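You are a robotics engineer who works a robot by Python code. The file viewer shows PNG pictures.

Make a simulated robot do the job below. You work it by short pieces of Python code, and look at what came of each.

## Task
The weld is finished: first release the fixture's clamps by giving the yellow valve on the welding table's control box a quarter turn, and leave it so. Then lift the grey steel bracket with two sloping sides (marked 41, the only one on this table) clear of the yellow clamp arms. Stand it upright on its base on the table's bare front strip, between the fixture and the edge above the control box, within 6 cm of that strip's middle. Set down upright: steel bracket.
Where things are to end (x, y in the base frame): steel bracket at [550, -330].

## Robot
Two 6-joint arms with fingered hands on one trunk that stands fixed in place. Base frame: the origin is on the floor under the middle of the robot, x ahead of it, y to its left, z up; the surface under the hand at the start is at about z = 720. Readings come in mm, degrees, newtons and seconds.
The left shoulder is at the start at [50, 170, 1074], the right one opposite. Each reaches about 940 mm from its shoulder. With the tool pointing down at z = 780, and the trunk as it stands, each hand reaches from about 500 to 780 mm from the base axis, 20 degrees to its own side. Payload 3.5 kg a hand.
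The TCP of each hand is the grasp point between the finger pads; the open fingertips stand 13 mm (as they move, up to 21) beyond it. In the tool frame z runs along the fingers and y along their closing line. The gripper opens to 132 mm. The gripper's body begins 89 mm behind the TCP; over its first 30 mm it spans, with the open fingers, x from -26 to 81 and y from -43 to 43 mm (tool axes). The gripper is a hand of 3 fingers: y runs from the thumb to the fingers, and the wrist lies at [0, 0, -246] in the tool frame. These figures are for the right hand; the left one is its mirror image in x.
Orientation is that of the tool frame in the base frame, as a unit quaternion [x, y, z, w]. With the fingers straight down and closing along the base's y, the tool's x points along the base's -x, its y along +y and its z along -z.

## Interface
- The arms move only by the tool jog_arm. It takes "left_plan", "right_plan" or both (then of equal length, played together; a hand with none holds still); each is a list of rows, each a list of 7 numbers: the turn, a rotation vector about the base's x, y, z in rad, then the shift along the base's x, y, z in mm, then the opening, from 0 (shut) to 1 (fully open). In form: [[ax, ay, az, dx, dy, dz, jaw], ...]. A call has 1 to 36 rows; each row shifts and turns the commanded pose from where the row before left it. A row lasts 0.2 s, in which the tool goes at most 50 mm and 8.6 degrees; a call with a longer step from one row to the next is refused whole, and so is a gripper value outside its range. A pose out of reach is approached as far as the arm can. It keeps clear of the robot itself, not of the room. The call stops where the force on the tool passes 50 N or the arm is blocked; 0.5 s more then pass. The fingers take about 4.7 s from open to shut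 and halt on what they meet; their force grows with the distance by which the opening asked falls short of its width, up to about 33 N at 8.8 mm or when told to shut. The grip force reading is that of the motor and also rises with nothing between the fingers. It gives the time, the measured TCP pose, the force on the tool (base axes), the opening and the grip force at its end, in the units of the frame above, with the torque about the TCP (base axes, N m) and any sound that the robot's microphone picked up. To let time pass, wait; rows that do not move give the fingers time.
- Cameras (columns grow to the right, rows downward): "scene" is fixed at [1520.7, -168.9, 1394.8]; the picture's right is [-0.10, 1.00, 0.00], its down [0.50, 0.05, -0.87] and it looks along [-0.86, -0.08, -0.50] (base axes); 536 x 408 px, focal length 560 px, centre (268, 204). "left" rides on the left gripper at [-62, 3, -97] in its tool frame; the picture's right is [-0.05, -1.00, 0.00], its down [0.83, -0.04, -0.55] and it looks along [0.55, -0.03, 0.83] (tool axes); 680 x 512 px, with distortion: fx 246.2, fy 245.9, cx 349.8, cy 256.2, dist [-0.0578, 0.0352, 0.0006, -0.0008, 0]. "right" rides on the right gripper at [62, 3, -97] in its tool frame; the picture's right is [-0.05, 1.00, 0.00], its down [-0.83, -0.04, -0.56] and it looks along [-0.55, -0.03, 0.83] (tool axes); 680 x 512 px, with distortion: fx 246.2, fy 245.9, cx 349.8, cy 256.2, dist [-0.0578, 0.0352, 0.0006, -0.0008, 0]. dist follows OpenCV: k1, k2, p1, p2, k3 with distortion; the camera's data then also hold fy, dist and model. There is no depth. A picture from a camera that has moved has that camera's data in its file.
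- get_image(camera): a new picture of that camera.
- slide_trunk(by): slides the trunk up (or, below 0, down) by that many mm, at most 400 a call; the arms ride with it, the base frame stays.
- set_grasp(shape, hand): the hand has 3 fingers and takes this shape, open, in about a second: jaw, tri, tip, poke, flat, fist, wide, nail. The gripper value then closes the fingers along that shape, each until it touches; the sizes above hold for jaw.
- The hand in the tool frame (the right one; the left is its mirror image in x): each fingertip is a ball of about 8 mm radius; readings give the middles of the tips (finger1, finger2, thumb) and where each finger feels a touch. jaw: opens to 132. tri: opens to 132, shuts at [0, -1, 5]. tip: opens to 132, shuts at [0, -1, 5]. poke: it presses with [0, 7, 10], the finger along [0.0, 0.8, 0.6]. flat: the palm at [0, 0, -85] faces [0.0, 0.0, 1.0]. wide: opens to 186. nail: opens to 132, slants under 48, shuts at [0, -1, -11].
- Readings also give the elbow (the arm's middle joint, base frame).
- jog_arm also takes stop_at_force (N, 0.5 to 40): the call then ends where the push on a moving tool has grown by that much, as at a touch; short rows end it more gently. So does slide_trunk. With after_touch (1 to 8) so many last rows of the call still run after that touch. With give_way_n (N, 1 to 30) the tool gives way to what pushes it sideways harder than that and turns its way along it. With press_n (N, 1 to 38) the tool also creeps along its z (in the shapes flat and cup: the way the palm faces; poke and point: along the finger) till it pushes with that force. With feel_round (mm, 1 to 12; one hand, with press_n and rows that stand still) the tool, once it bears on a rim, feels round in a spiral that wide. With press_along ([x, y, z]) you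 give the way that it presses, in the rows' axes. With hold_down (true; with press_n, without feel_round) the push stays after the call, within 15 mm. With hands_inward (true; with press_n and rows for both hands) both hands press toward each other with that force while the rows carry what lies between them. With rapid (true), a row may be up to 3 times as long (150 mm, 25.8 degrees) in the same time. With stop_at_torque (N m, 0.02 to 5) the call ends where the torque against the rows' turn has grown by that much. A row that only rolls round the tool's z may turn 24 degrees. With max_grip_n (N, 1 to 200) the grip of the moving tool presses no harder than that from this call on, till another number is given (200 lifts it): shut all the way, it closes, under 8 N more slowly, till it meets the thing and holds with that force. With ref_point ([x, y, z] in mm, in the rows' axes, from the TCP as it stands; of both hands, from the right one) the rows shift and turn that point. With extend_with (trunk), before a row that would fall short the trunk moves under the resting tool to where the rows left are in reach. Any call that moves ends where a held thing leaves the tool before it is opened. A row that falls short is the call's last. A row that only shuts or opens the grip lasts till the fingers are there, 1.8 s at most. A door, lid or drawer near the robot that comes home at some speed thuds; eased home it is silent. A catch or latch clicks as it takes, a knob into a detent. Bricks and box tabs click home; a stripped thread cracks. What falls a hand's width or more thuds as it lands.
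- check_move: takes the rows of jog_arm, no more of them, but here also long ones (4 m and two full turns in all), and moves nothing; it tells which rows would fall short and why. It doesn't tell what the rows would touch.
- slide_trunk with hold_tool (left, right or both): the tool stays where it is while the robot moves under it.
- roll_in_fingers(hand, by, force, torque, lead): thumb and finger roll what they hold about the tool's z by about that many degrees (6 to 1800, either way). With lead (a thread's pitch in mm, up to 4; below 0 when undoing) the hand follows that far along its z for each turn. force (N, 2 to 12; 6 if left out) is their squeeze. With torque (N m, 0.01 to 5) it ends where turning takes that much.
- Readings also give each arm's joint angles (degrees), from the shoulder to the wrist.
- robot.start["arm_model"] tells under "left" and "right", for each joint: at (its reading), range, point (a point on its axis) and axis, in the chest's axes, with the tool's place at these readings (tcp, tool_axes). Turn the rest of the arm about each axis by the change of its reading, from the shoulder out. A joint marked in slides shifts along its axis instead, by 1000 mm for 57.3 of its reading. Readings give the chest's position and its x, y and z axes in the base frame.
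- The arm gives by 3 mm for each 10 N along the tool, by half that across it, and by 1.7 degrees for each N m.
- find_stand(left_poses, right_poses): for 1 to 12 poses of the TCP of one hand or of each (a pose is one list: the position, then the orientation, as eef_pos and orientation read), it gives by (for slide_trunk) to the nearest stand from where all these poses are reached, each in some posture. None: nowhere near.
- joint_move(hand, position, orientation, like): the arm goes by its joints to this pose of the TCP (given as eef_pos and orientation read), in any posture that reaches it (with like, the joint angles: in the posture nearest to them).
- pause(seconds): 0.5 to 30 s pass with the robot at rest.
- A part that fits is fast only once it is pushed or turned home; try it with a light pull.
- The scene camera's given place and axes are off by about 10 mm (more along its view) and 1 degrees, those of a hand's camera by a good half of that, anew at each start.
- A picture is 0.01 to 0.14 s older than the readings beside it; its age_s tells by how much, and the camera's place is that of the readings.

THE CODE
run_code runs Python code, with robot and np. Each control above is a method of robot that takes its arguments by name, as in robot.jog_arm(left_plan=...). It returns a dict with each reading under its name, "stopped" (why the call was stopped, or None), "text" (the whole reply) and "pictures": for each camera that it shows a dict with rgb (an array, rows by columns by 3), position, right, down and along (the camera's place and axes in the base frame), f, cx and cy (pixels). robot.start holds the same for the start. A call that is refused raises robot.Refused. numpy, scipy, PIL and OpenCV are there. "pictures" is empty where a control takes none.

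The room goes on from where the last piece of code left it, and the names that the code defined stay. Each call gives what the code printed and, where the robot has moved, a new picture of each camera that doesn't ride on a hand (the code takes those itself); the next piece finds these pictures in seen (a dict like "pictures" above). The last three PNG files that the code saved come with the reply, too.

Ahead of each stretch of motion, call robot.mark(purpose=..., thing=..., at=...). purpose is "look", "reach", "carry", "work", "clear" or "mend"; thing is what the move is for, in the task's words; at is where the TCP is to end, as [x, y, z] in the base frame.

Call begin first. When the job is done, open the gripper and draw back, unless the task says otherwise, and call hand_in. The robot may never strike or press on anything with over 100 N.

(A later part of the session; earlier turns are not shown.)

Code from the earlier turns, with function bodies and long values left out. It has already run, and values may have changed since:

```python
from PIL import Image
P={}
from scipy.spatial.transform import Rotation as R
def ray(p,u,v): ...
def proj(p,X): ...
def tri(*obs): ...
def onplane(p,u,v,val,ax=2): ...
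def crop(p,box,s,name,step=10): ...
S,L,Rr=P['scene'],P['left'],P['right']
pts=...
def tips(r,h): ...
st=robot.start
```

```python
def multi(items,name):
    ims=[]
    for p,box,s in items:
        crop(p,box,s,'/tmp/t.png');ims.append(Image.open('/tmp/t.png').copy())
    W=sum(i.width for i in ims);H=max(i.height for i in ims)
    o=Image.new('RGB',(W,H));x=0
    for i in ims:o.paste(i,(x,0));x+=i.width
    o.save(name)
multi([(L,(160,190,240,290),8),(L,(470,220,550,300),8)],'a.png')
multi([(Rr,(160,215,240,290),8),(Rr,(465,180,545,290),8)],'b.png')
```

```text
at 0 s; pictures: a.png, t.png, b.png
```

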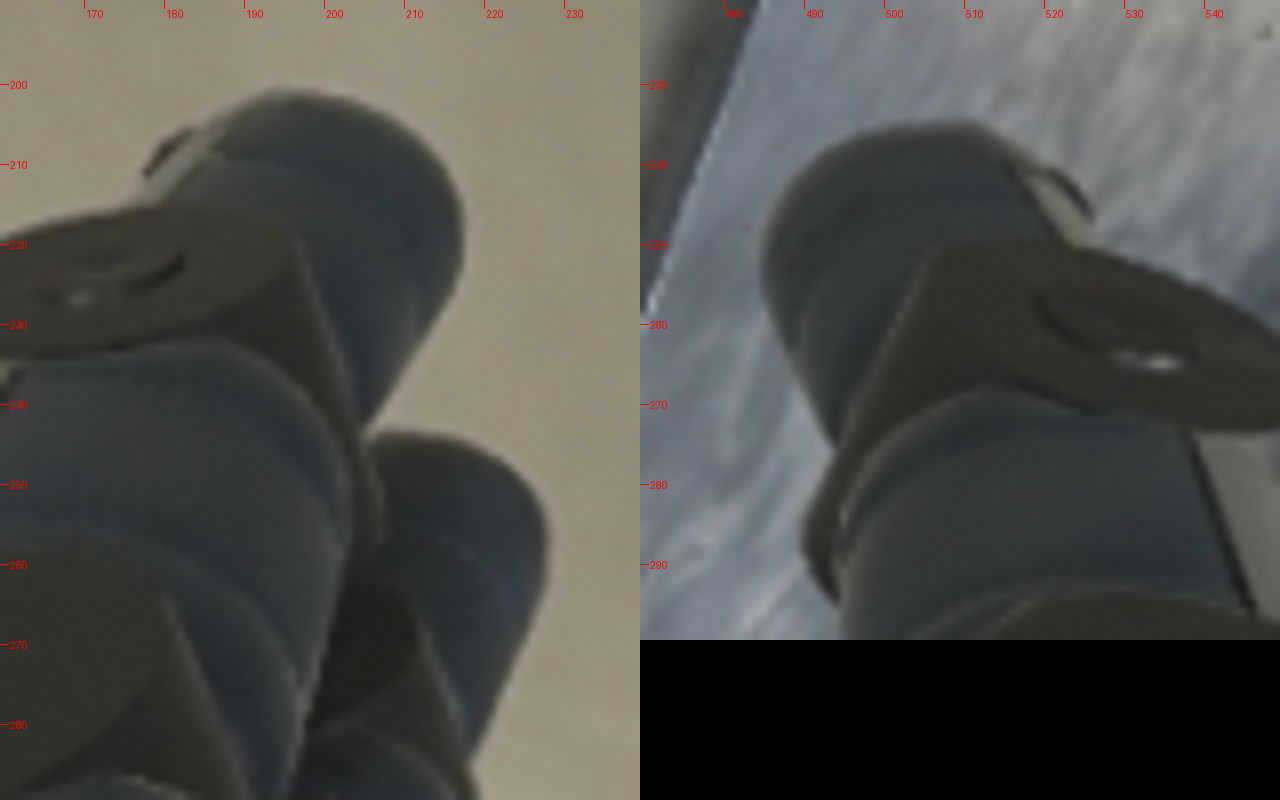

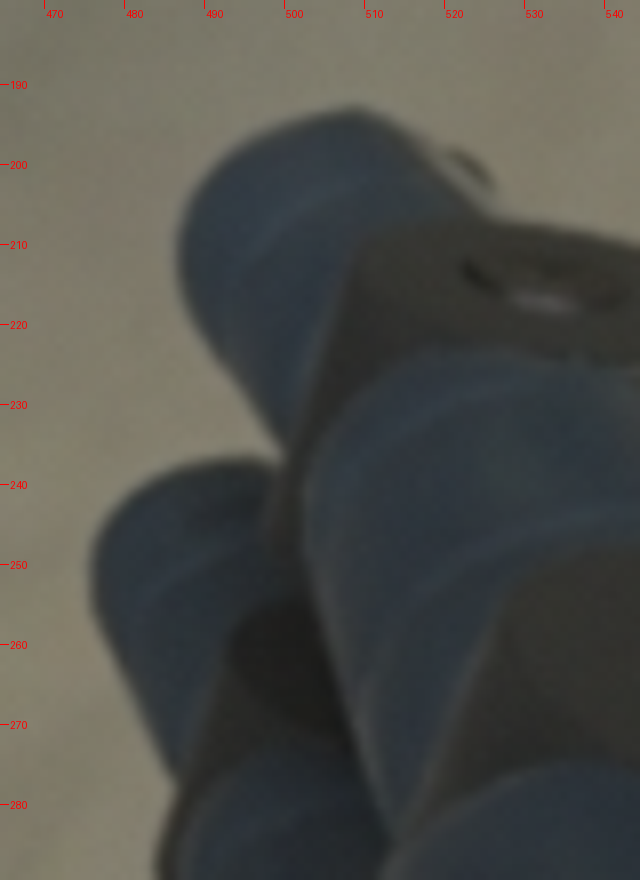

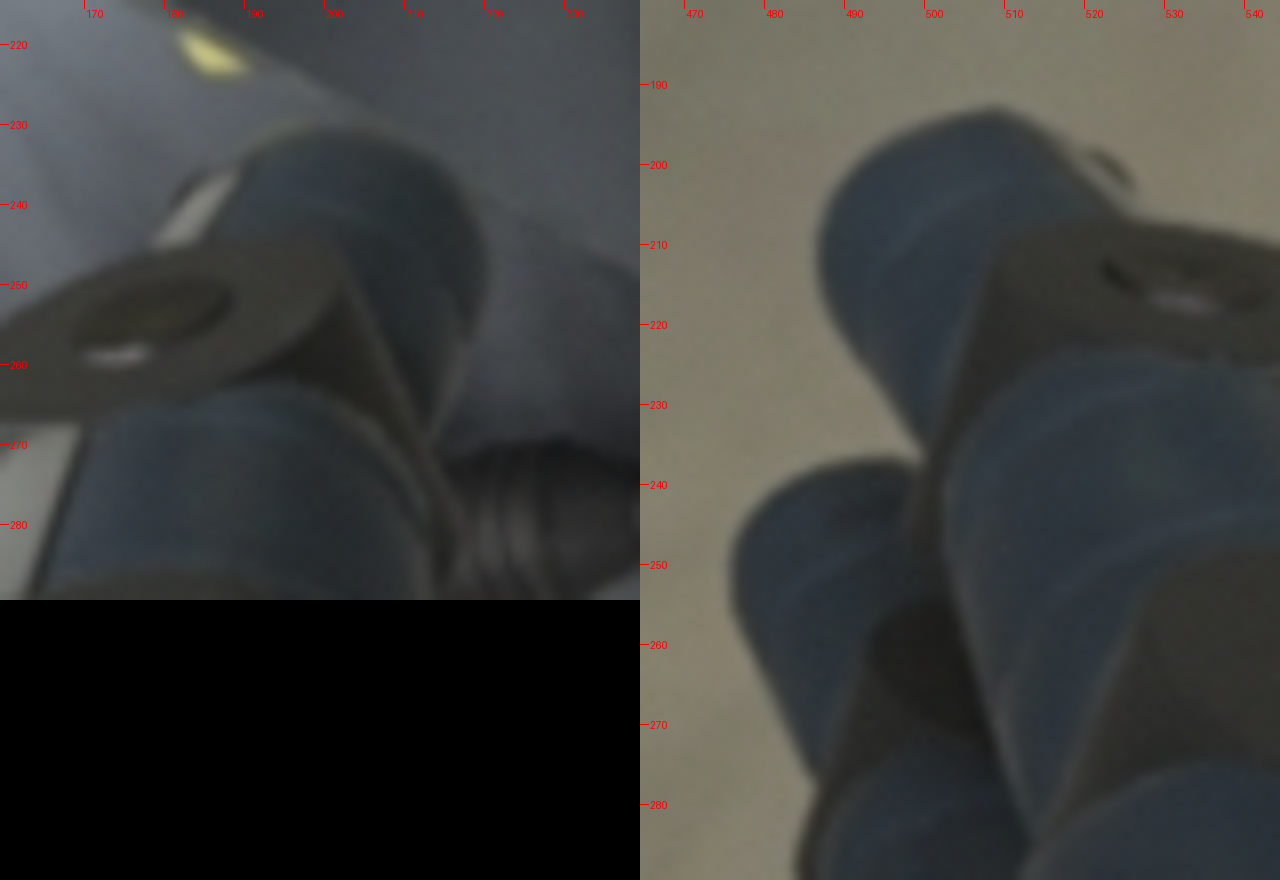

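```python
from scipy.optimize import least_squares
S['cam']='scene';L['cam']='left';Rr['cam']='right'
CI={'scene':0,'left':1,'right':2}
CAL=np.zeros((3,6))
def corr(p,cal=None):
    c=(CAL if cal is None else cal)[CI[p['cam']]]
    M=np.array([p['right'],p['down'],p['along']]).T
    U,_,Vt=np.linalg.svd(M);M=U@Vt
    M2=M@R.from_rotvec(np.radians(c[:3])).as_matrix()
    q=dict(p);q['position']=p['position']+M@c[3:];q['right'],q['down'],q['along']=M2.T
    return q
def fproj(p,X):
    d=np.array(X,float)-p['position']
    x=d@p['right']/(d@p['along']);y=d@p['down']/(d@p['along'])
    if 'dist' in p:
        k1,k2,p1,p2,k3=p['dist'];r2=x*x+y*y;g=1+k1*r2+k2*r2*r2
        x,y=x*g+2*p1*x*y+p2*(r2+2*x*x),y*g+p1*(r2+2*y*y)+2*p2*x*y
    return np.array([p['cx']+p['f']*x,p['cy']+p.get('fy',p['f'])*y]).T
tl,tr=tips(st,'left'),tips(st,'right')
known=[(S,tr[2],160.8,75.8,.7),(S,tr[1],233,82.3,.7),(S,tl[2],341,168.6,.7),(S,tl[0],433,178.3,.7),
(L,tl[0],197.5,219,1.5),(L,tl[1],211,258.5,1.5),(L,tl[2],504,252,1.5),
(Rr,tr[0],506.3,211.5,1.5),(Rr,tr[1],492.7,251.7,1.5),(Rr,tr[2],201,247.5,1.5)]
def bundle(verbose=True):
    global CAL
    names=list(pts)
    X0=np.array([tri(*[(corr(p),u,v) for p,u,v in pts[k]])[0] for k in names])
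    def res(z):
        cal=z[:18].reshape(3,6);X=z[18:].reshape(-1,3);r=[];cache={}
        def C(p):
            if id(p) not in cache: cache[id(p)]=corr(p,cal)
            return cache[id(p)]
        for i,k in enumerate(names):
            for p,u,v in pts[k]: r+=list((fproj(C(p),X[i])-[u,v])/0.7)
        for p,Xk,u,v,s in known: r+=list((fproj(C(p),Xk)-[u,v])/s)
        r+=list((cal/np.array([[1,1,1,10,10,20],[.6,.6,.6,5,5,7],[.6,.6,.6,5,5,7]])).ravel())
        return np.array(r)
    s=least_squares(res,np.r_[CAL.ravel(),X0.ravel()],loss='soft_l1',f_scale=2,x_scale='jac')
    CAL=s.x[:18].reshape(3,6);X=s.x[18:].reshape(-1,3)
    print(CAL.round(2))
    if verbose:
        for i,k in enumerate(names): print(k,X[i].round(1),[round(float(np.linalg.norm(fproj(corr(p),X[i])-[u,v])),1) for p,u,v in pts[k]])
        print([(fproj(corr(p),Xk)-[u,v]).round(1).tolist() for p,Xk,u,v,s in known])
    return dict(zip(names,X))
XX=bundle()
```

```text
[[-0.21  1.06 -1.37  6.16 10.09  8.35]
 [ 0.12 -0.22  0.33 -4.32  1.71 -1.02]
 [-0.34  0.21 -0.28 -0.76  2.51 -1.18]]
screw mid [ 599.6 -423.2  728.9] [0.3, 0.7, 0.4]
screw back [ 453.8 -423.5  728.3] [0.2, 0.2, 0.3]
screw block [ 439.4 -451.9  739.2] [0.1, 0.3, 0.3]
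screw front [ 734.9 -425.   728.2] [0.1, 0.1]
corner +x [ 840.2 -246.8  717.6] [0.1, 0.2]
corner -x [ 278.7 -248.   717.9] [0.4, 0.3]
bar1 [ 653.6 -433.2  730.4] [0.2, 0.0, 0.1]
bar2 [ 654.2 -450.9  731.2] [0.7, 0.6, 0.3]
bar3 [ 580.8 -433.1  732.4] [0.5, 0.3, 0.5]
yel top [ 702.6 -191.5  642.4] [0.3, 0.2, 0.3]
red top [ 538.2 -192.   642.1] [0.3, 0.6, 0.6]
blk top [ 618.2 -191.6  641.8] [0.3, 0.4, 0.4]
br+y back top [ 413.7 -481.4  904.3] [0.0, 0.0]
br+y front top [ 459.4 -481.5  904.5] [0.2, 0.1]
br-y back top [ 414.8 -598.2  903.7] [0.5, 0.2]
br-y front top [ 459.9 -598.7  904.4] [0.2, 0.1]
rod-y [ 488.9 -596.8  847.5] [0.0, 0.0]
backwall top -y [ 416.9 -596.6  845.1] [0.0, 0.0]
base front -y [ 610.4 -594.4  738.7] [0.5, 0.5]
base front +y [ 607.9 -480.   736.8] [0.3, 0.2]
clamp+y front [ 513.5 -454.   839.3] [1.0, 1.0, 0.5]
box corner -x [ 399.9 -226.4  684.7] [0.5, 0.2, 0.6]
[[-0.4, -0.3], [-0.1, -0.4], [0.5, -0.3], [-0.4, 0.4], [0.3, -1.6], [-0.6, 1.8], [-0.6, 0.4], [-0.4, -0.4], [-0.3, 1.2], [0.8, -0.7]]
at 0 s; pictures: none, as the robot has not moved
```

```python
Sc,Lc,Rc=corr(S),corr(L),corr(Rr)
print('blade bottom outer',onplane(Sc,280.3,345,707.5,0),'inner',onplane(Sc,270.3,344.5,707.5,0),'top inner',onplane(Sc,272,326,707.5,0))
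print('disc',tri((Sc,268.5,334),(Lc,465,121.5)))
print('base/back junction',onplane(Sc,117,197,738))
def pose(r,h): return np.array(r[h+'_eef_pos'],float),R.from_quat(r[h+'_orientation'])
def rows_from(ps,Rs,js):
    return [list(map(float,np.r_[(Rs[i+1]*Rs[i].inv()).as_rotvec(),ps[i+1]-ps[i],js[i+1]])) for i in range(len(ps)-1)]
def ease(n):
    t=np.linspace(0,1,n+1);return t*t*(3-2*t)
def line(p0,R0,p1,R1,j0,j1,n):
    s=ease(n);rv=(R1*R0.inv()).as_rotvec();p1=np.array(p1,float)
    return rows_from([p0+(p1-p0)*a for a in s],[R.from_rotvec(rv*a)*R0 for a in s],np.linspace(j0,j1,n+1))
RV=R.from_matrix(np.array([[0,0,-1],[1,0,0],[0,-1,0]]).T)
RB=R.from_matrix(np.array([[0,1,0],[1,0,0],[0,0,-1]]).T)
RV2=R.from_rotvec([0,-np.pi/2,0])*RV
print(robot.find_stand(left_poses=[[702,-110,622,*RV.as_quat()],[702,-200,622,*RV.as_quat()],[702,-200,622,*RV2.as_quat()]])['text'])
d=np.array([439,-370,0.]);d/=np.linalg.norm(d)
RH=R.from_rotvec(np.cross([0,0,-1],d)*np.radians(20))*RB
print(RH.as_matrix().round(2))
pl,Rl=pose(st,'left');pr,Rq=pose(st,'right')
lp=line(pl,Rl,[702,-110,892],RV,1,0.36,24)
rp=line(pr,Rq,[489,-540,1000],RH,1,0.36,24)
print(robot.check_move(left_plan=lp,right_plan=rp)['text'])
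```

```text
blade bottom outer [ 707.5 -191.1  597. ] inner [ 707.5 -210.7  596. ] top inner [ 707.5 -208.9  644. ]
disc (array([ 704.8, -215.9,  620.9]), [0.8, 0.8])
base/back junction [ 425.  -596.2  738. ]
by: None
[[ 0.03  0.96  0.26]
 [ 0.97  0.03 -0.22]
 [-0.22  0.26 -0.94]]
every row is in reach
left fingertips at the last pose, as now bent (base frame): [[777.0, -115.0, 905.0], [777.0, -115.0, 881.0], [628.0, -115.0, 893.0]]
right fingertips at the last pose, as now bent (base frame): [[563.0, -526.0, 1013.0], [562.0, -550.0, 1018.0], [419.0, -542.0, 978.0]]
at 0 s; pictures: scene
```

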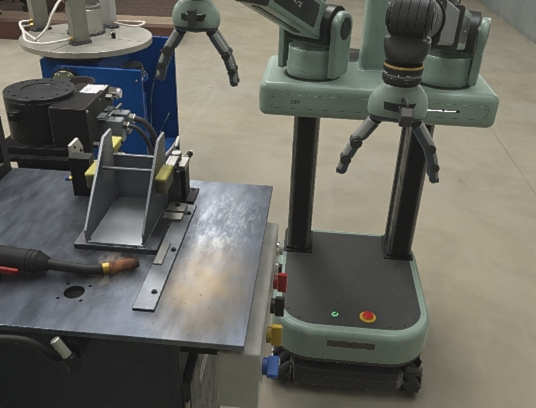

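```python
for z in [622,700,800,892]:
  for nm,y,Q in [('pre',-110,RV),('grip',-200,RV),('turned',-200,RV2)]:
    print(z,nm,robot.find_stand(left_poses=[[702,y,z,*Q.as_quat()]])['text'])
rv=(RV*Rl.inv()).as_rotvec()
print(robot.check_move(left_plan=[[*rv,*(np.array([702,-110,892])-pl),.36],[0,0,0,0,-90,0,.36],[0,-np.pi/2,0,0,0,0,.36]])['text'])
print(robot.check_move(left_plan=[[*rv,*(np.array([702,-110,892])-pl),.36],[0,0,0,0,0,-270,.36],[0,0,0,0,-90,0,.36]])['text'])
```

```text
622 pre by: -400.0
622 grip by: None
622 turned by: None
700 pre by: -300.0
700 grip by: None
700 turned by: None
800 pre by: -200.0
800 grip by: None
800 turned by: None
892 pre by: -100.0
892 grip by: None
892 turned by: None
every row is in reach
left fingertips at the last pose, as now bent (base frame): [[691.0, -205.0, 967.0], [715.0, -205.0, 967.0], [703.0, -205.0, 818.0]]
left hand would fall short: row 2, 3 (row 2: joint 3 at its end (1 is at the shoulder); short by 203.0 mm and 0.0 degrees; the last pose is in reach with the trunk moved by -250.0 mm; with extend_with the robot looks for a place from which the rows are in reach)
left fingertips at the last pose, as now bent (base frame): [[777.0, -205.0, 635.0], [777.0, -205.0, 611.0], [628.0, -205.0, 623.0]]
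at 0 s; pictures: scene
```

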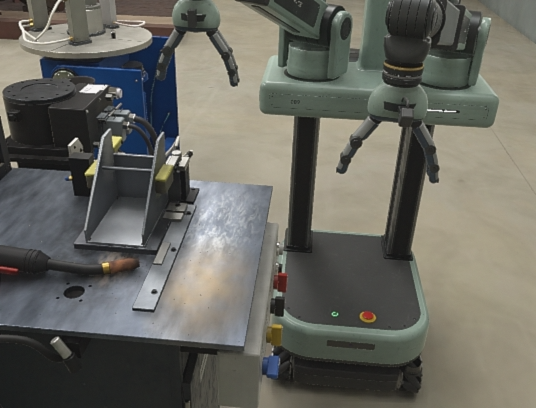

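```python
def show(r,h=None):
    print('\n'.join(l for l in r['text'].split('\n') if not (h and l.startswith('right' if h=='left' else 'left'))))
def snap(c):
    p=robot.get_image(camera=c)['pictures'][c];p['cam']=c;return p
def full(p,name,s=2):
    im=Image.fromarray(p['rgb']);im.resize((im.width*s,im.height*s),Image.LANCZOS).save(name)
lp=line(pl,Rl,[703,-125,901],RV,1,0.36,20)
rp=line(pr,Rq,[489,-540,1000],RH,1,0.36,20)
robot.mark(purpose='reach',thing='yellow valve',at=[703,-125,621])
r=robot.jog_arm(left_plan=lp,right_plan=rp)
show(r)
r1=r
R1=snap('right');L1=snap('left');S1=snap('scene')
full(R1,'a.png');full(L1,'b.png')
```

```text
Traceback (most recent call last):
  File "code10", line 11, in <module>
    r=robot.jog_arm(left_plan=lp,right_plan=rp)
Refused: row 9 steps farther than a row can; nothing moved
at 0 s; pictures: scene
```

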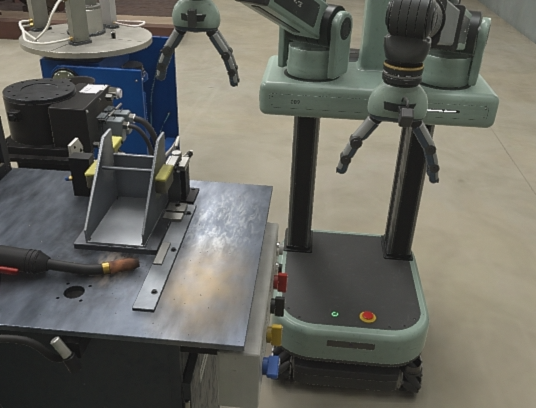

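```python
lp=line(pl,Rl,[703,-125,901],RV,1,0.36,23)
rp=line(pr,Rq,[489,-540,1000],RH,1,0.36,23)
robot.mark(purpose='reach',thing='yellow valve',at=[703,-125,901])
r=robot.jog_arm(left_plan=lp,right_plan=rp)
show(r)
r1=r
R1=snap('right');L1=snap('left');S1=snap('scene')
full(R1,'a.png');full(L1,'b.png')
```

```text
time_s: 6.0
left_eef_pos: [703.2, -125.7, 901.0]
left_orientation: [0.497, 0.501, -0.499, 0.503]
left_wrist_force: [0.3, 0.8, -0.4]
left_ft_torque: [-0.01, -0.01, 0.01]
left_width: 46.7
left_grip_force: 0.0
left_shape: jaw
left_fingertips: [[-11.5, 32.2, 5.8], [11.9, 31.6, 6.4], [-1.2, -32.7, 3.8]]
left_joint angles: [-4.3, 75.3, 0.0, 14.7, 91.3, -85.7, -14.7]
left_elbow: [608.1, 125.8, 929.0]
right_eef_pos: [489.3, -538.7, 1000.3]
right_orientation: [0.698, 0.695, 0.016, 0.173]
right_wrist_force: [-0.9, 0.3, -0.4]
right_ft_torque: [0.0, 0.03, 0.01]
right_width: 47.5
right_grip_force: 0.1
right_shape: jaw
right_fingertips: [[12.1, 31.9, 5.0], [-11.9, 32.5, 5.3], [0.1, -32.1, 4.0]]
right_joint angles: [40.0, 108.1, 0.0, 5.4, 0.0, -88.1, -39.8]
right_elbow: [351.1, -422.8, 1203.6]
left joints allow a turn about the tool's z of: [150.0, -180.0]
right joints allow a turn about the tool's z of: [210.0, -130.0]
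trunk travel left (down, up): [-559.0, 151.0]
chest position: [-0.1, 0.7, 1072.2]
chest axes: [[1.0, 0.0, -0.0001], [0.0, 1.0, 0.0005], [0.0001, -0.0005, 1.0]]
at 6 s; pictures: scene, a.png, b.png
```

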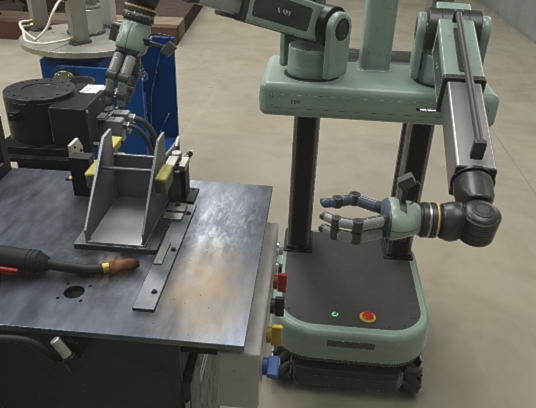

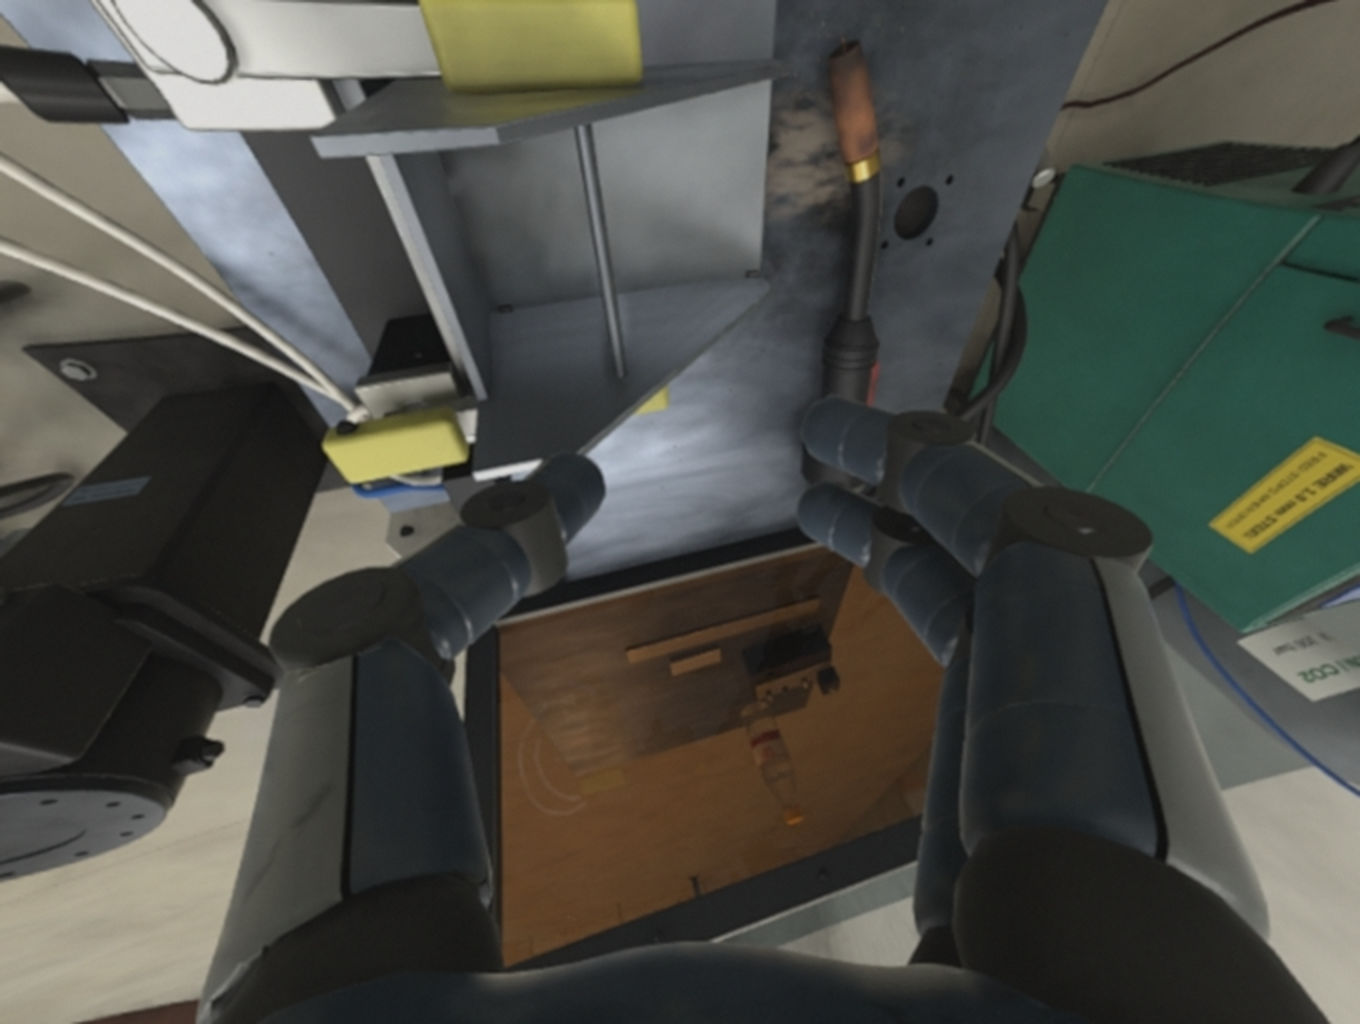

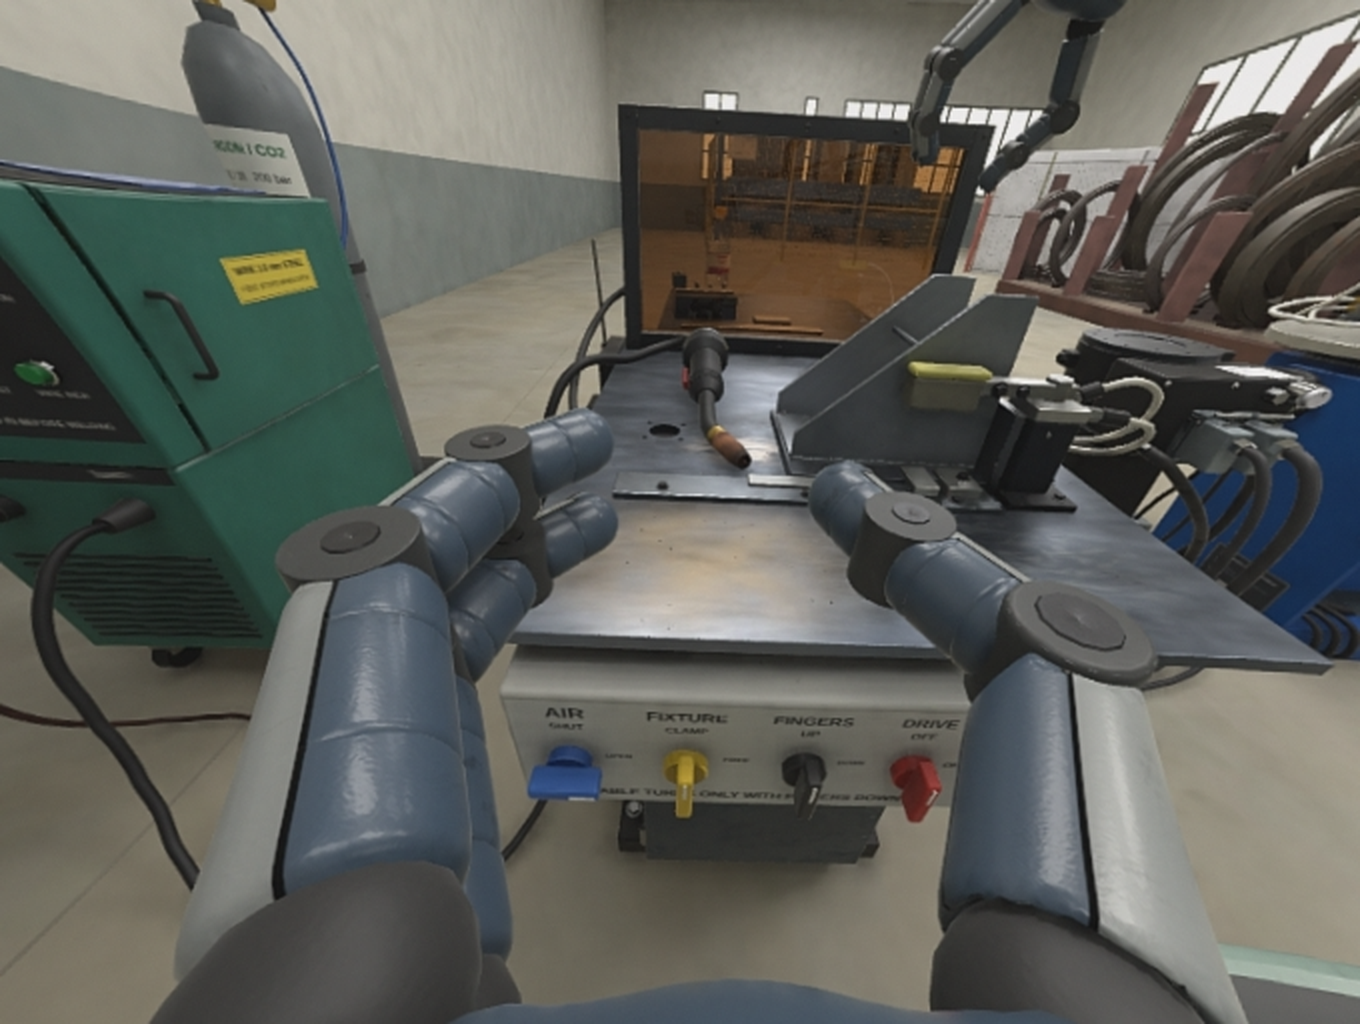

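```python
robot.mark(purpose='reach',thing='yellow valve',at=[703,-125,621])
r=robot.slide_trunk(by=-280,hold_tool='right')
show(r);r2=r
R2=snap('right');L2=snap('left');S2=snap('scene')
full(L2,'b.png');crop(L1,(250,340,490,420),6,'a.png');crop(L2,(270,130,430,290),7,'c.png')
```

```text
time_s: 10.8
left_eef_pos: [703.7, -125.0, 624.1]
left_orientation: [0.498, 0.501, -0.499, 0.502]
left_wrist_force: [0.0, 1.1, 0.4]
left_ft_torque: [-0.01, -0.04, -0.03]
left_width: 46.7
left_grip_force: 0.1
left_shape: jaw
left_fingertips: [[-11.5, 32.2, 5.8], [11.9, 31.6, 6.4], [-1.2, -32.7, 3.8]]
left_joint angles: [-4.3, 75.3, 0.0, 14.7, 91.3, -85.7, -14.8]
left_elbow: [609.1, 126.1, 648.7]
right_eef_pos: [490.4, -538.6, 1001.6]
right_orientation: [0.698, 0.695, 0.015, 0.173]
right_wrist_force: [0.8, 0.0, 0.0]
right_ft_torque: [0.0, -0.06, 0.0]
right_width: 47.5
right_grip_force: 0.1
right_shape: jaw
right_fingertips: [[12.1, 31.9, 5.0], [-11.9, 32.5, 5.3], [0.1, -32.1, 4.0]]
right_joint angles: [39.9, 131.8, 0.0, 13.6, 0.0, -111.9, -39.8]
right_elbow: [367.1, -435.4, 1170.3]
trunk travel left (down, up): [-279.0, 431.0]
chest position: [0.8, -0.3, 794.8]
chest axes: [[1.0, 0.0, -0.0002], [0.0, 1.0, 0.0005], [0.0002, -0.0005, 1.0]]
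at 11 s; pictures: scene, b.png, a.png, c.png
```

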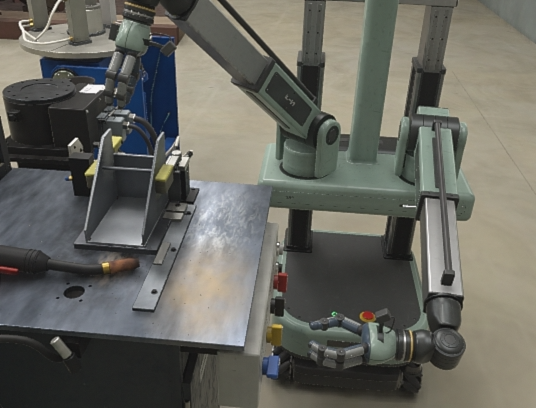

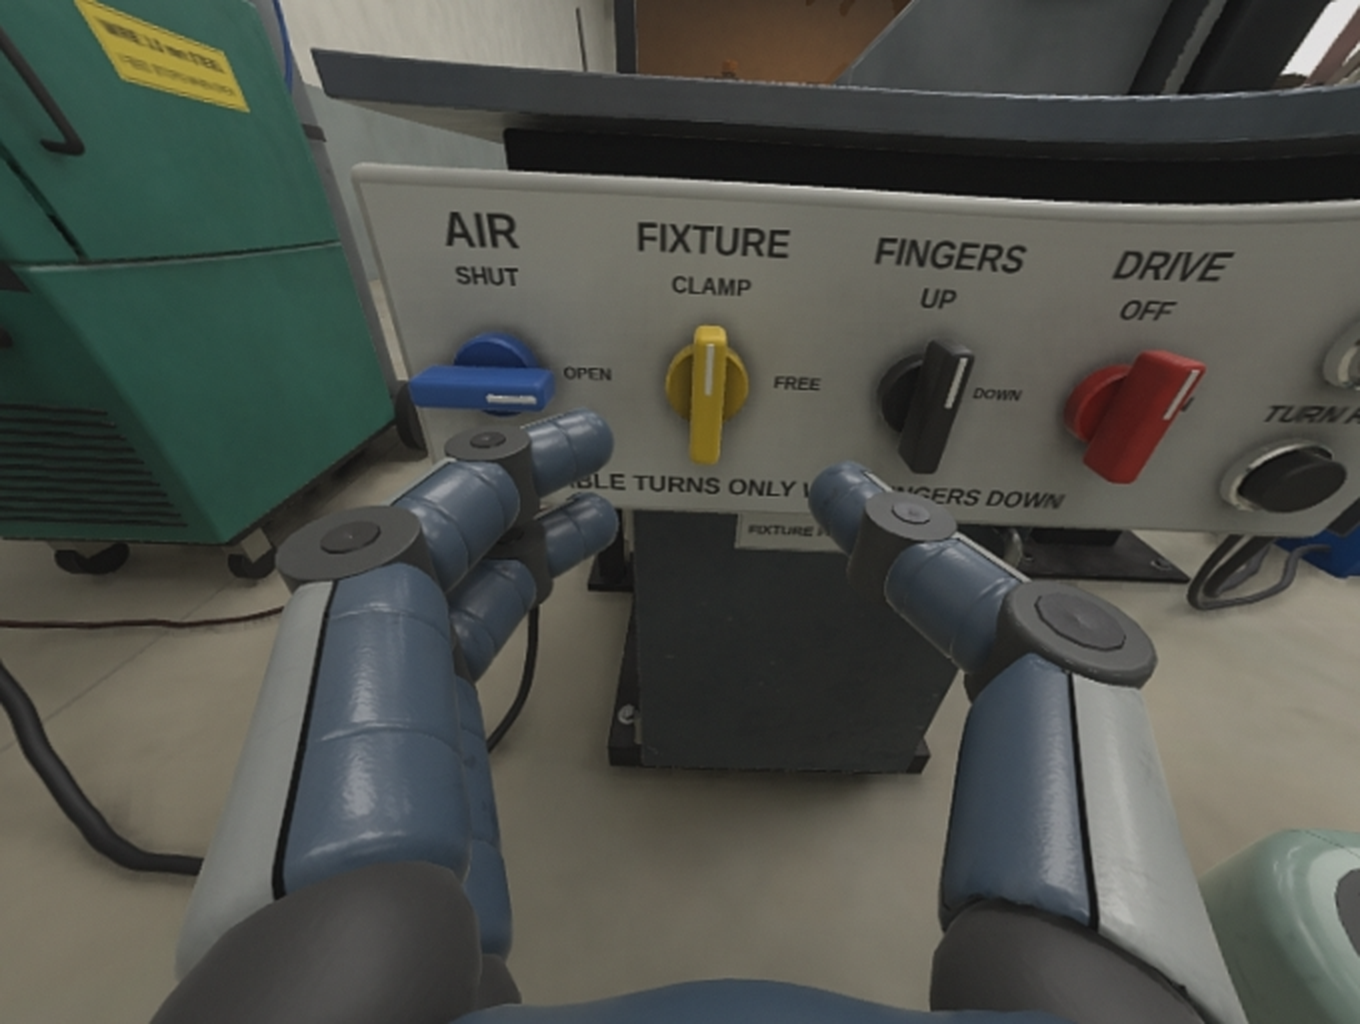

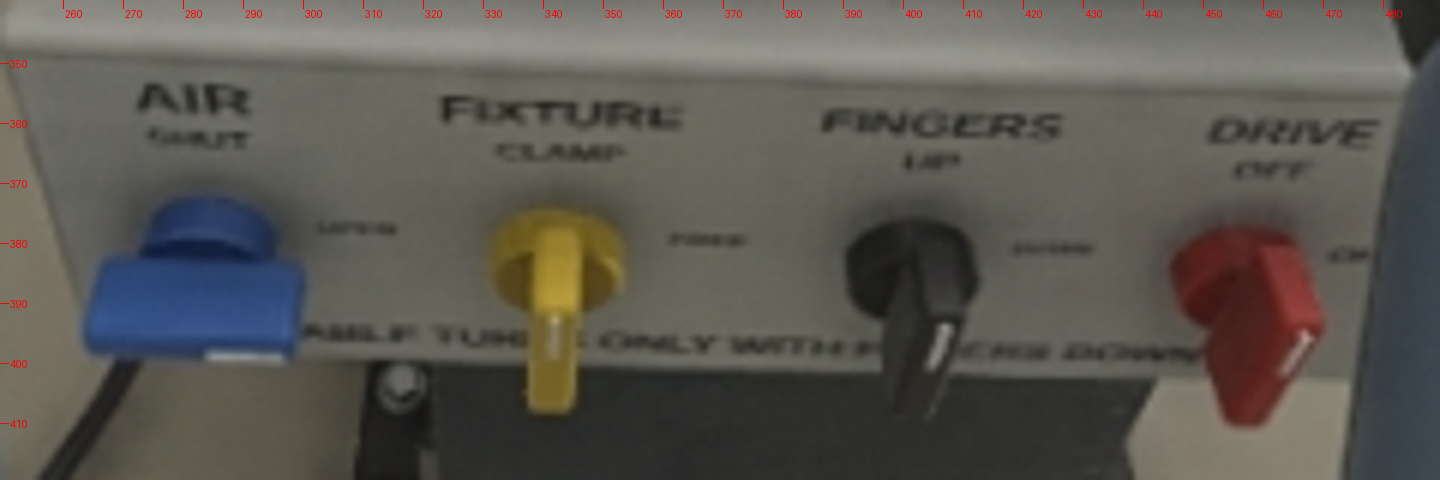

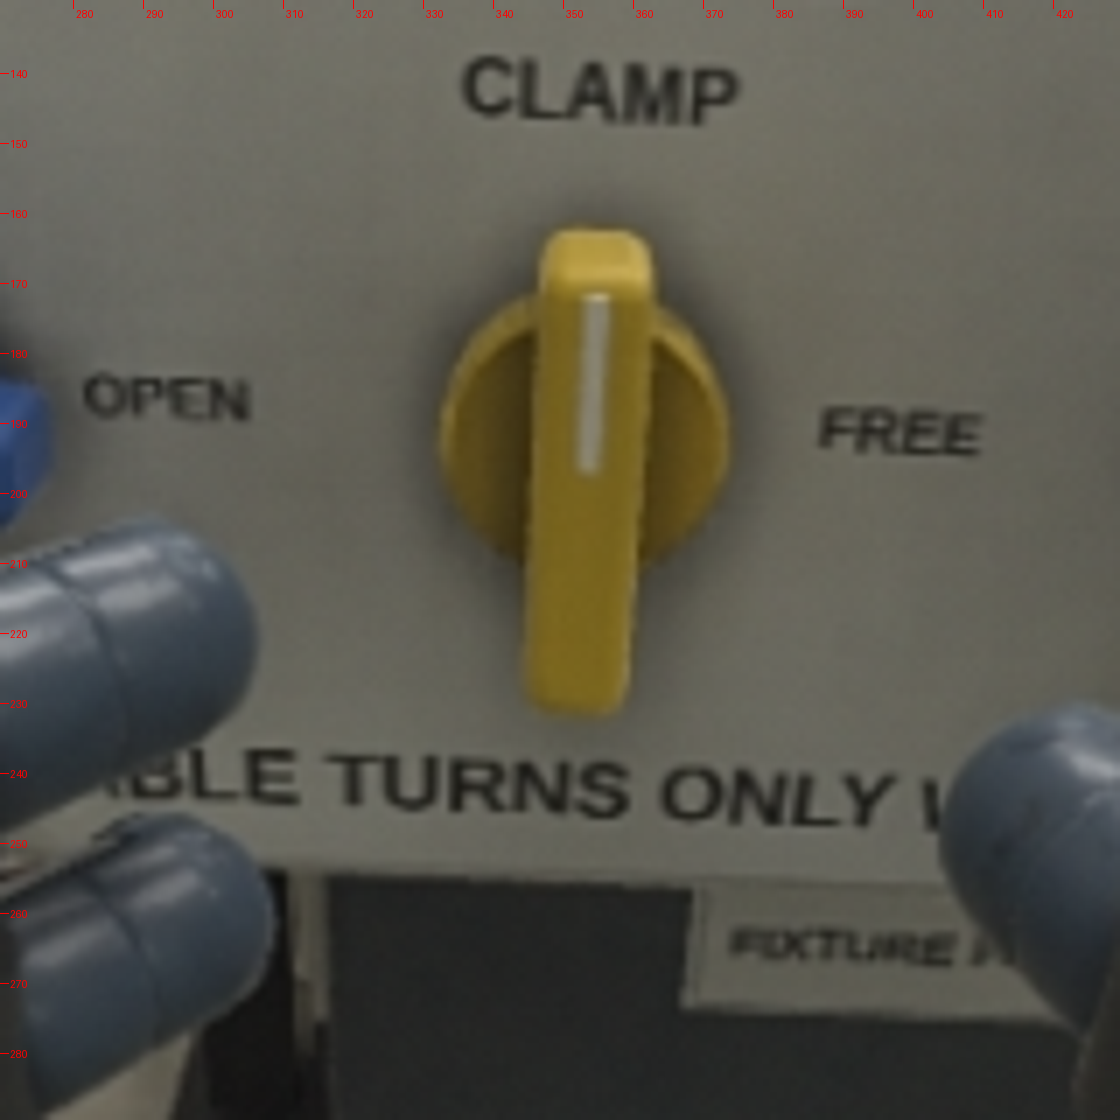

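```python
crop(R1,(140,10,410,250),5,'a.png');crop(L1,(300,125,550,265),6,'b.png')
multi([(S2,(300,300,360,360),10),(S1,(305,185,365,235),10)],'c.png')
pts['mark top']=[(L1,342,391.7),(L2,354.9,171.6)]
pts['mark bot']=[(L1,341.7,399.3),(L2,353.7,197)]
pts['blade bot']=[(L1,341.3,408.3),(L2,352,231.3),(L,445.5,119.5)]
pts['FREE']=[(L1,367.5,379.3),(L2,398,191.3),(L,462.3,145.3)]
pts['CLAMP']=[(L1,342.7,364.8),(L2,355.3,142.6),(L,478.3,123.7)]
pts['OPEN']=[(L1,308.8,377.4),(L2,293.3,186.3),(L,478.3,86)]
t2=tips(r2,'left')
known+=[(L2,t2[0],288.7,220.7,1.2),(L2,t2[1],293.7,260.7,1.2),(L2,t2[2],421.5,247.5,1.5)]
XX=bundle()
c=corr(L2)
print('disc L/R',onplane(c,332.3,192,-213,1),onplane(c,373.7,193.5,-213,1))
print('blade top',onplane(c,355,170.5,-191.5,1),'rear',onplane(c,355,162.3,644,2))
```

```text
[[-0.24  1.12 -1.48  5.2  10.1   6.95]
 [ 0.06 -0.44  0.24 -2.89  0.71 -1.44]
 [-0.32  0.27 -0.23 -0.86  2.49 -0.99]]
screw mid [ 600.1 -422.8  727.7] [0.2, 0.6, 0.4]
screw back [ 454.1 -423.2  727. ] [0.2, 0.1, 0.2]
screw block [ 439.6 -451.6  737.8] [0.1, 0.4, 0.3]
screw front [ 735.4 -424.7  727.2] [0.1, 0.1]
corner +x [ 840.8 -246.3  717. ] [0.1, 0.2]
corner -x [ 279.4 -247.4  717.5] [0.4, 0.3]
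bar1 [ 654.  -432.8  729. ] [0.3, 0.1, 0.2]
bar2 [ 654.5 -450.5  729.8] [0.6, 0.5, 0.2]
bar3 [ 581.2 -432.8  731.1] [0.4, 0.4, 0.5]
yel top [ 703.1 -190.8  641.8] [0.2, 0.1, 0.2]
red top [ 538.6 -191.3  641.5] [0.3, 0.6, 0.5]
blk top [ 618.7 -191.   641.2] [0.2, 0.3, 0.3]
br+y back top [ 413.8 -481.5  903.2] [0.0, 0.0]
br+y front top [ 459.7 -481.5  903.6] [0.2, 0.1]
br-y back top [ 414.9 -598.6  902.5] [0.4, 0.2]
br-y front top [ 460.1 -599.1  903.2] [0.1, 0.1]
rod-y [ 489.1 -597.   846.3] [0.1, 0.1]
backwall top -y [ 417.  -596.9  843.8] [0.1, 0.0]
base front -y [ 610.8 -594.4  737.3] [0.5, 0.5]
base front +y [ 608.2 -479.8  735.2] [0.2, 0.1]
clamp+y front [ 514.  -454.   837.9] [1.2, 1.0, 0.6]
box corner -x [ 400.  -225.7  684. ] [0.5, 0.3, 0.7]
mark top [ 705.2 -191.   643.5] [0.0, 0.0]
mark bot [ 705.1 -189.6  626.5] [0.0, 0.0]
blade bot [ 705.  -190.5  599.4] [0.0, 0.0, 0.1]
FREE [ 668.7 -221.4  621.6] [0.1, 0.1, 0.2]
CLAMP [ 705.3 -221.3  656.8] [0.4, 0.1, 0.4]
OPEN [ 753.4 -221.2  622. ] [0.1, 0.0, 0.2]
[[-0.2, -0.7], [0.1, -0.6], [0.4, -0.4], [-0.7, 0.5], [-0.8, 0.2], [-1.6, 3.2], [-2.6, 2.4], [-0.3, -0.5], [-0.2, 1.2], [0.5, -0.5], [0.5, -1.2], [1.0, -0.6], [2.3, -1.6]]
disc L/R [ 721.4 -213.   621.4] [ 689.1 -213.   621.7]
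blade top [ 705.1 -191.5  644. ] rear [ 704.9 -215.5  644. ]
at 11 s; pictures: b.png, t.png, c.png
```

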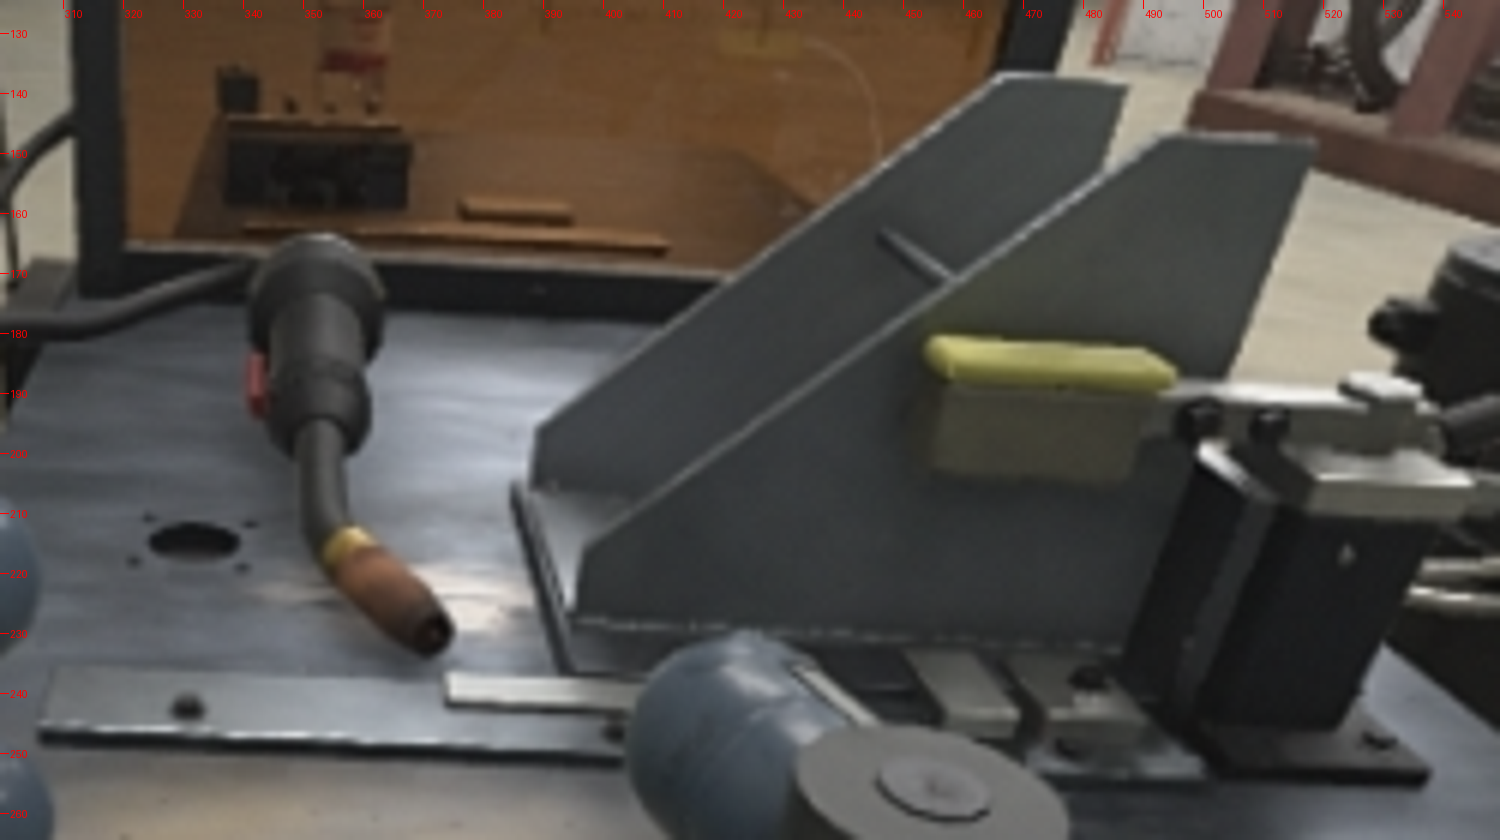

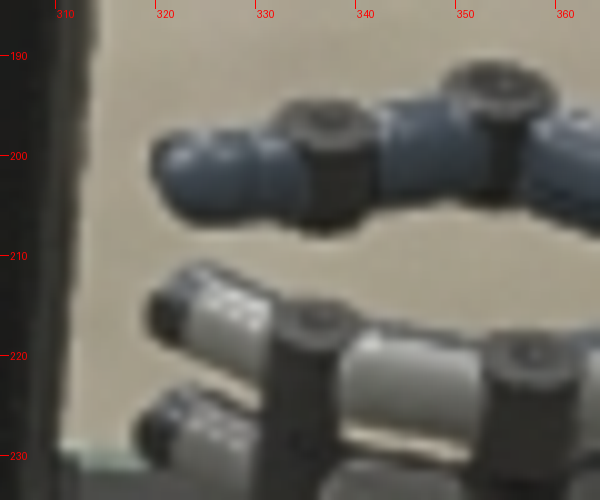

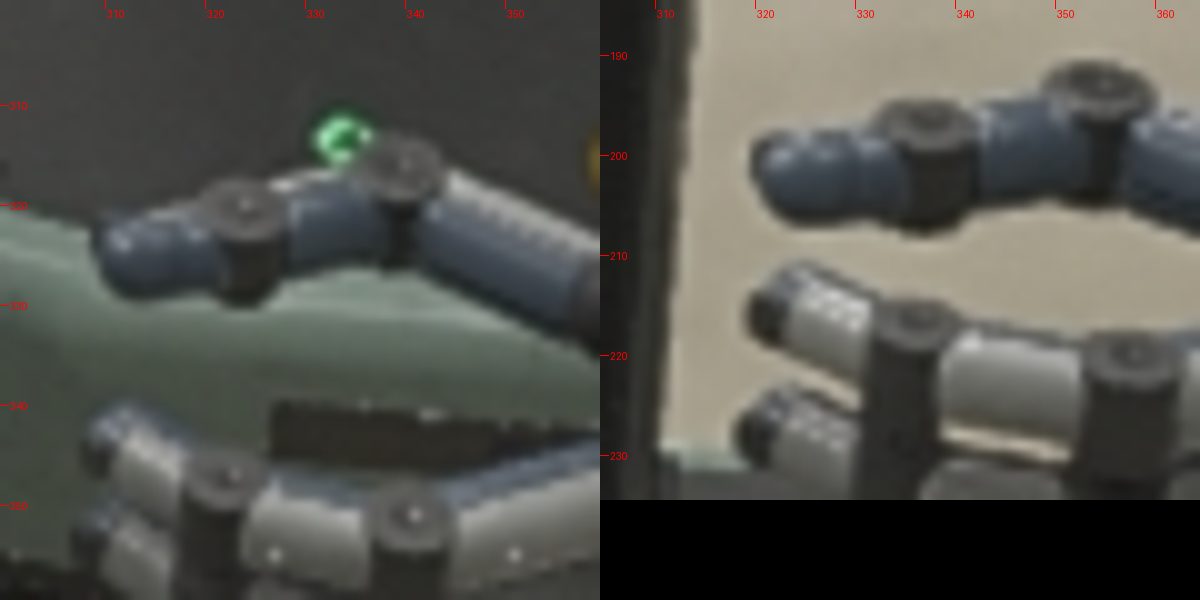

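```python
p,Q=pose(r2,'left')
G=np.array([705.1,-195.5,621.7])
robot.mark(purpose='reach',thing='yellow valve',at=G.tolist())
r=robot.jog_arm(left_plan=line(p,Q,G,RV,.36,.22,9),stop_at_force=8)
print(r['stopped'],r['left_eef_pos'],r['left_wrist_force'])
if r['stopped'] is None:
    r=robot.jog_arm(left_plan=[[0]*6+[0]]*2,max_grip_n=20)
show(r,'left');r3=r
L3=snap('left');S3=snap('scene');full(L3,'a.png');crop(S3,(240,290,340,390),8,'b.png')
```

```text
None [704.8, -197.1, 619.4] [-0.1, -0.6, 0.5]
time_s: 16.3
left_eef_pos: [704.8, -197.5, 619.3]
left_orientation: [-0.5, -0.499, 0.501, -0.5]
left_wrist_force: [0.7, -0.9, 0.0]
left_mean force: [0.52, 0.15, 0.15]
left_ft_torque: [0.01, -0.02, 0.06]
left_width: 10.5
left_grip_force: 19.4
left_shape: jaw
left_fingertips: [[-13.1, 10.9, 4.7], [11.8, 10.8, 5.4], [0.5, -12.3, 2.9]]
left_touch: [[-12.3, 5.4, 4.4], [11.1, 6.6, 5.6], [0.0, -4.6, 2.9]]
left_joint angles: [-10.3, 75.3, 0.0, 15.4, 92.7, -80.2, -15.0]
left_elbow: [607.2, 68.4, 645.2]
left joints allow a turn about the tool's z of: [150.0, -180.0]
trunk travel left (down, up): [-279.0, 431.0]
chest position: [0.8, -0.4, 794.9]
chest axes: [[1.0, -0.0001, -0.0002], [0.0001, 1.0, 0.0006], [0.0002, -0.0006, 1.0]]
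at 16 s; pictures: scene, a.png, b.png
```

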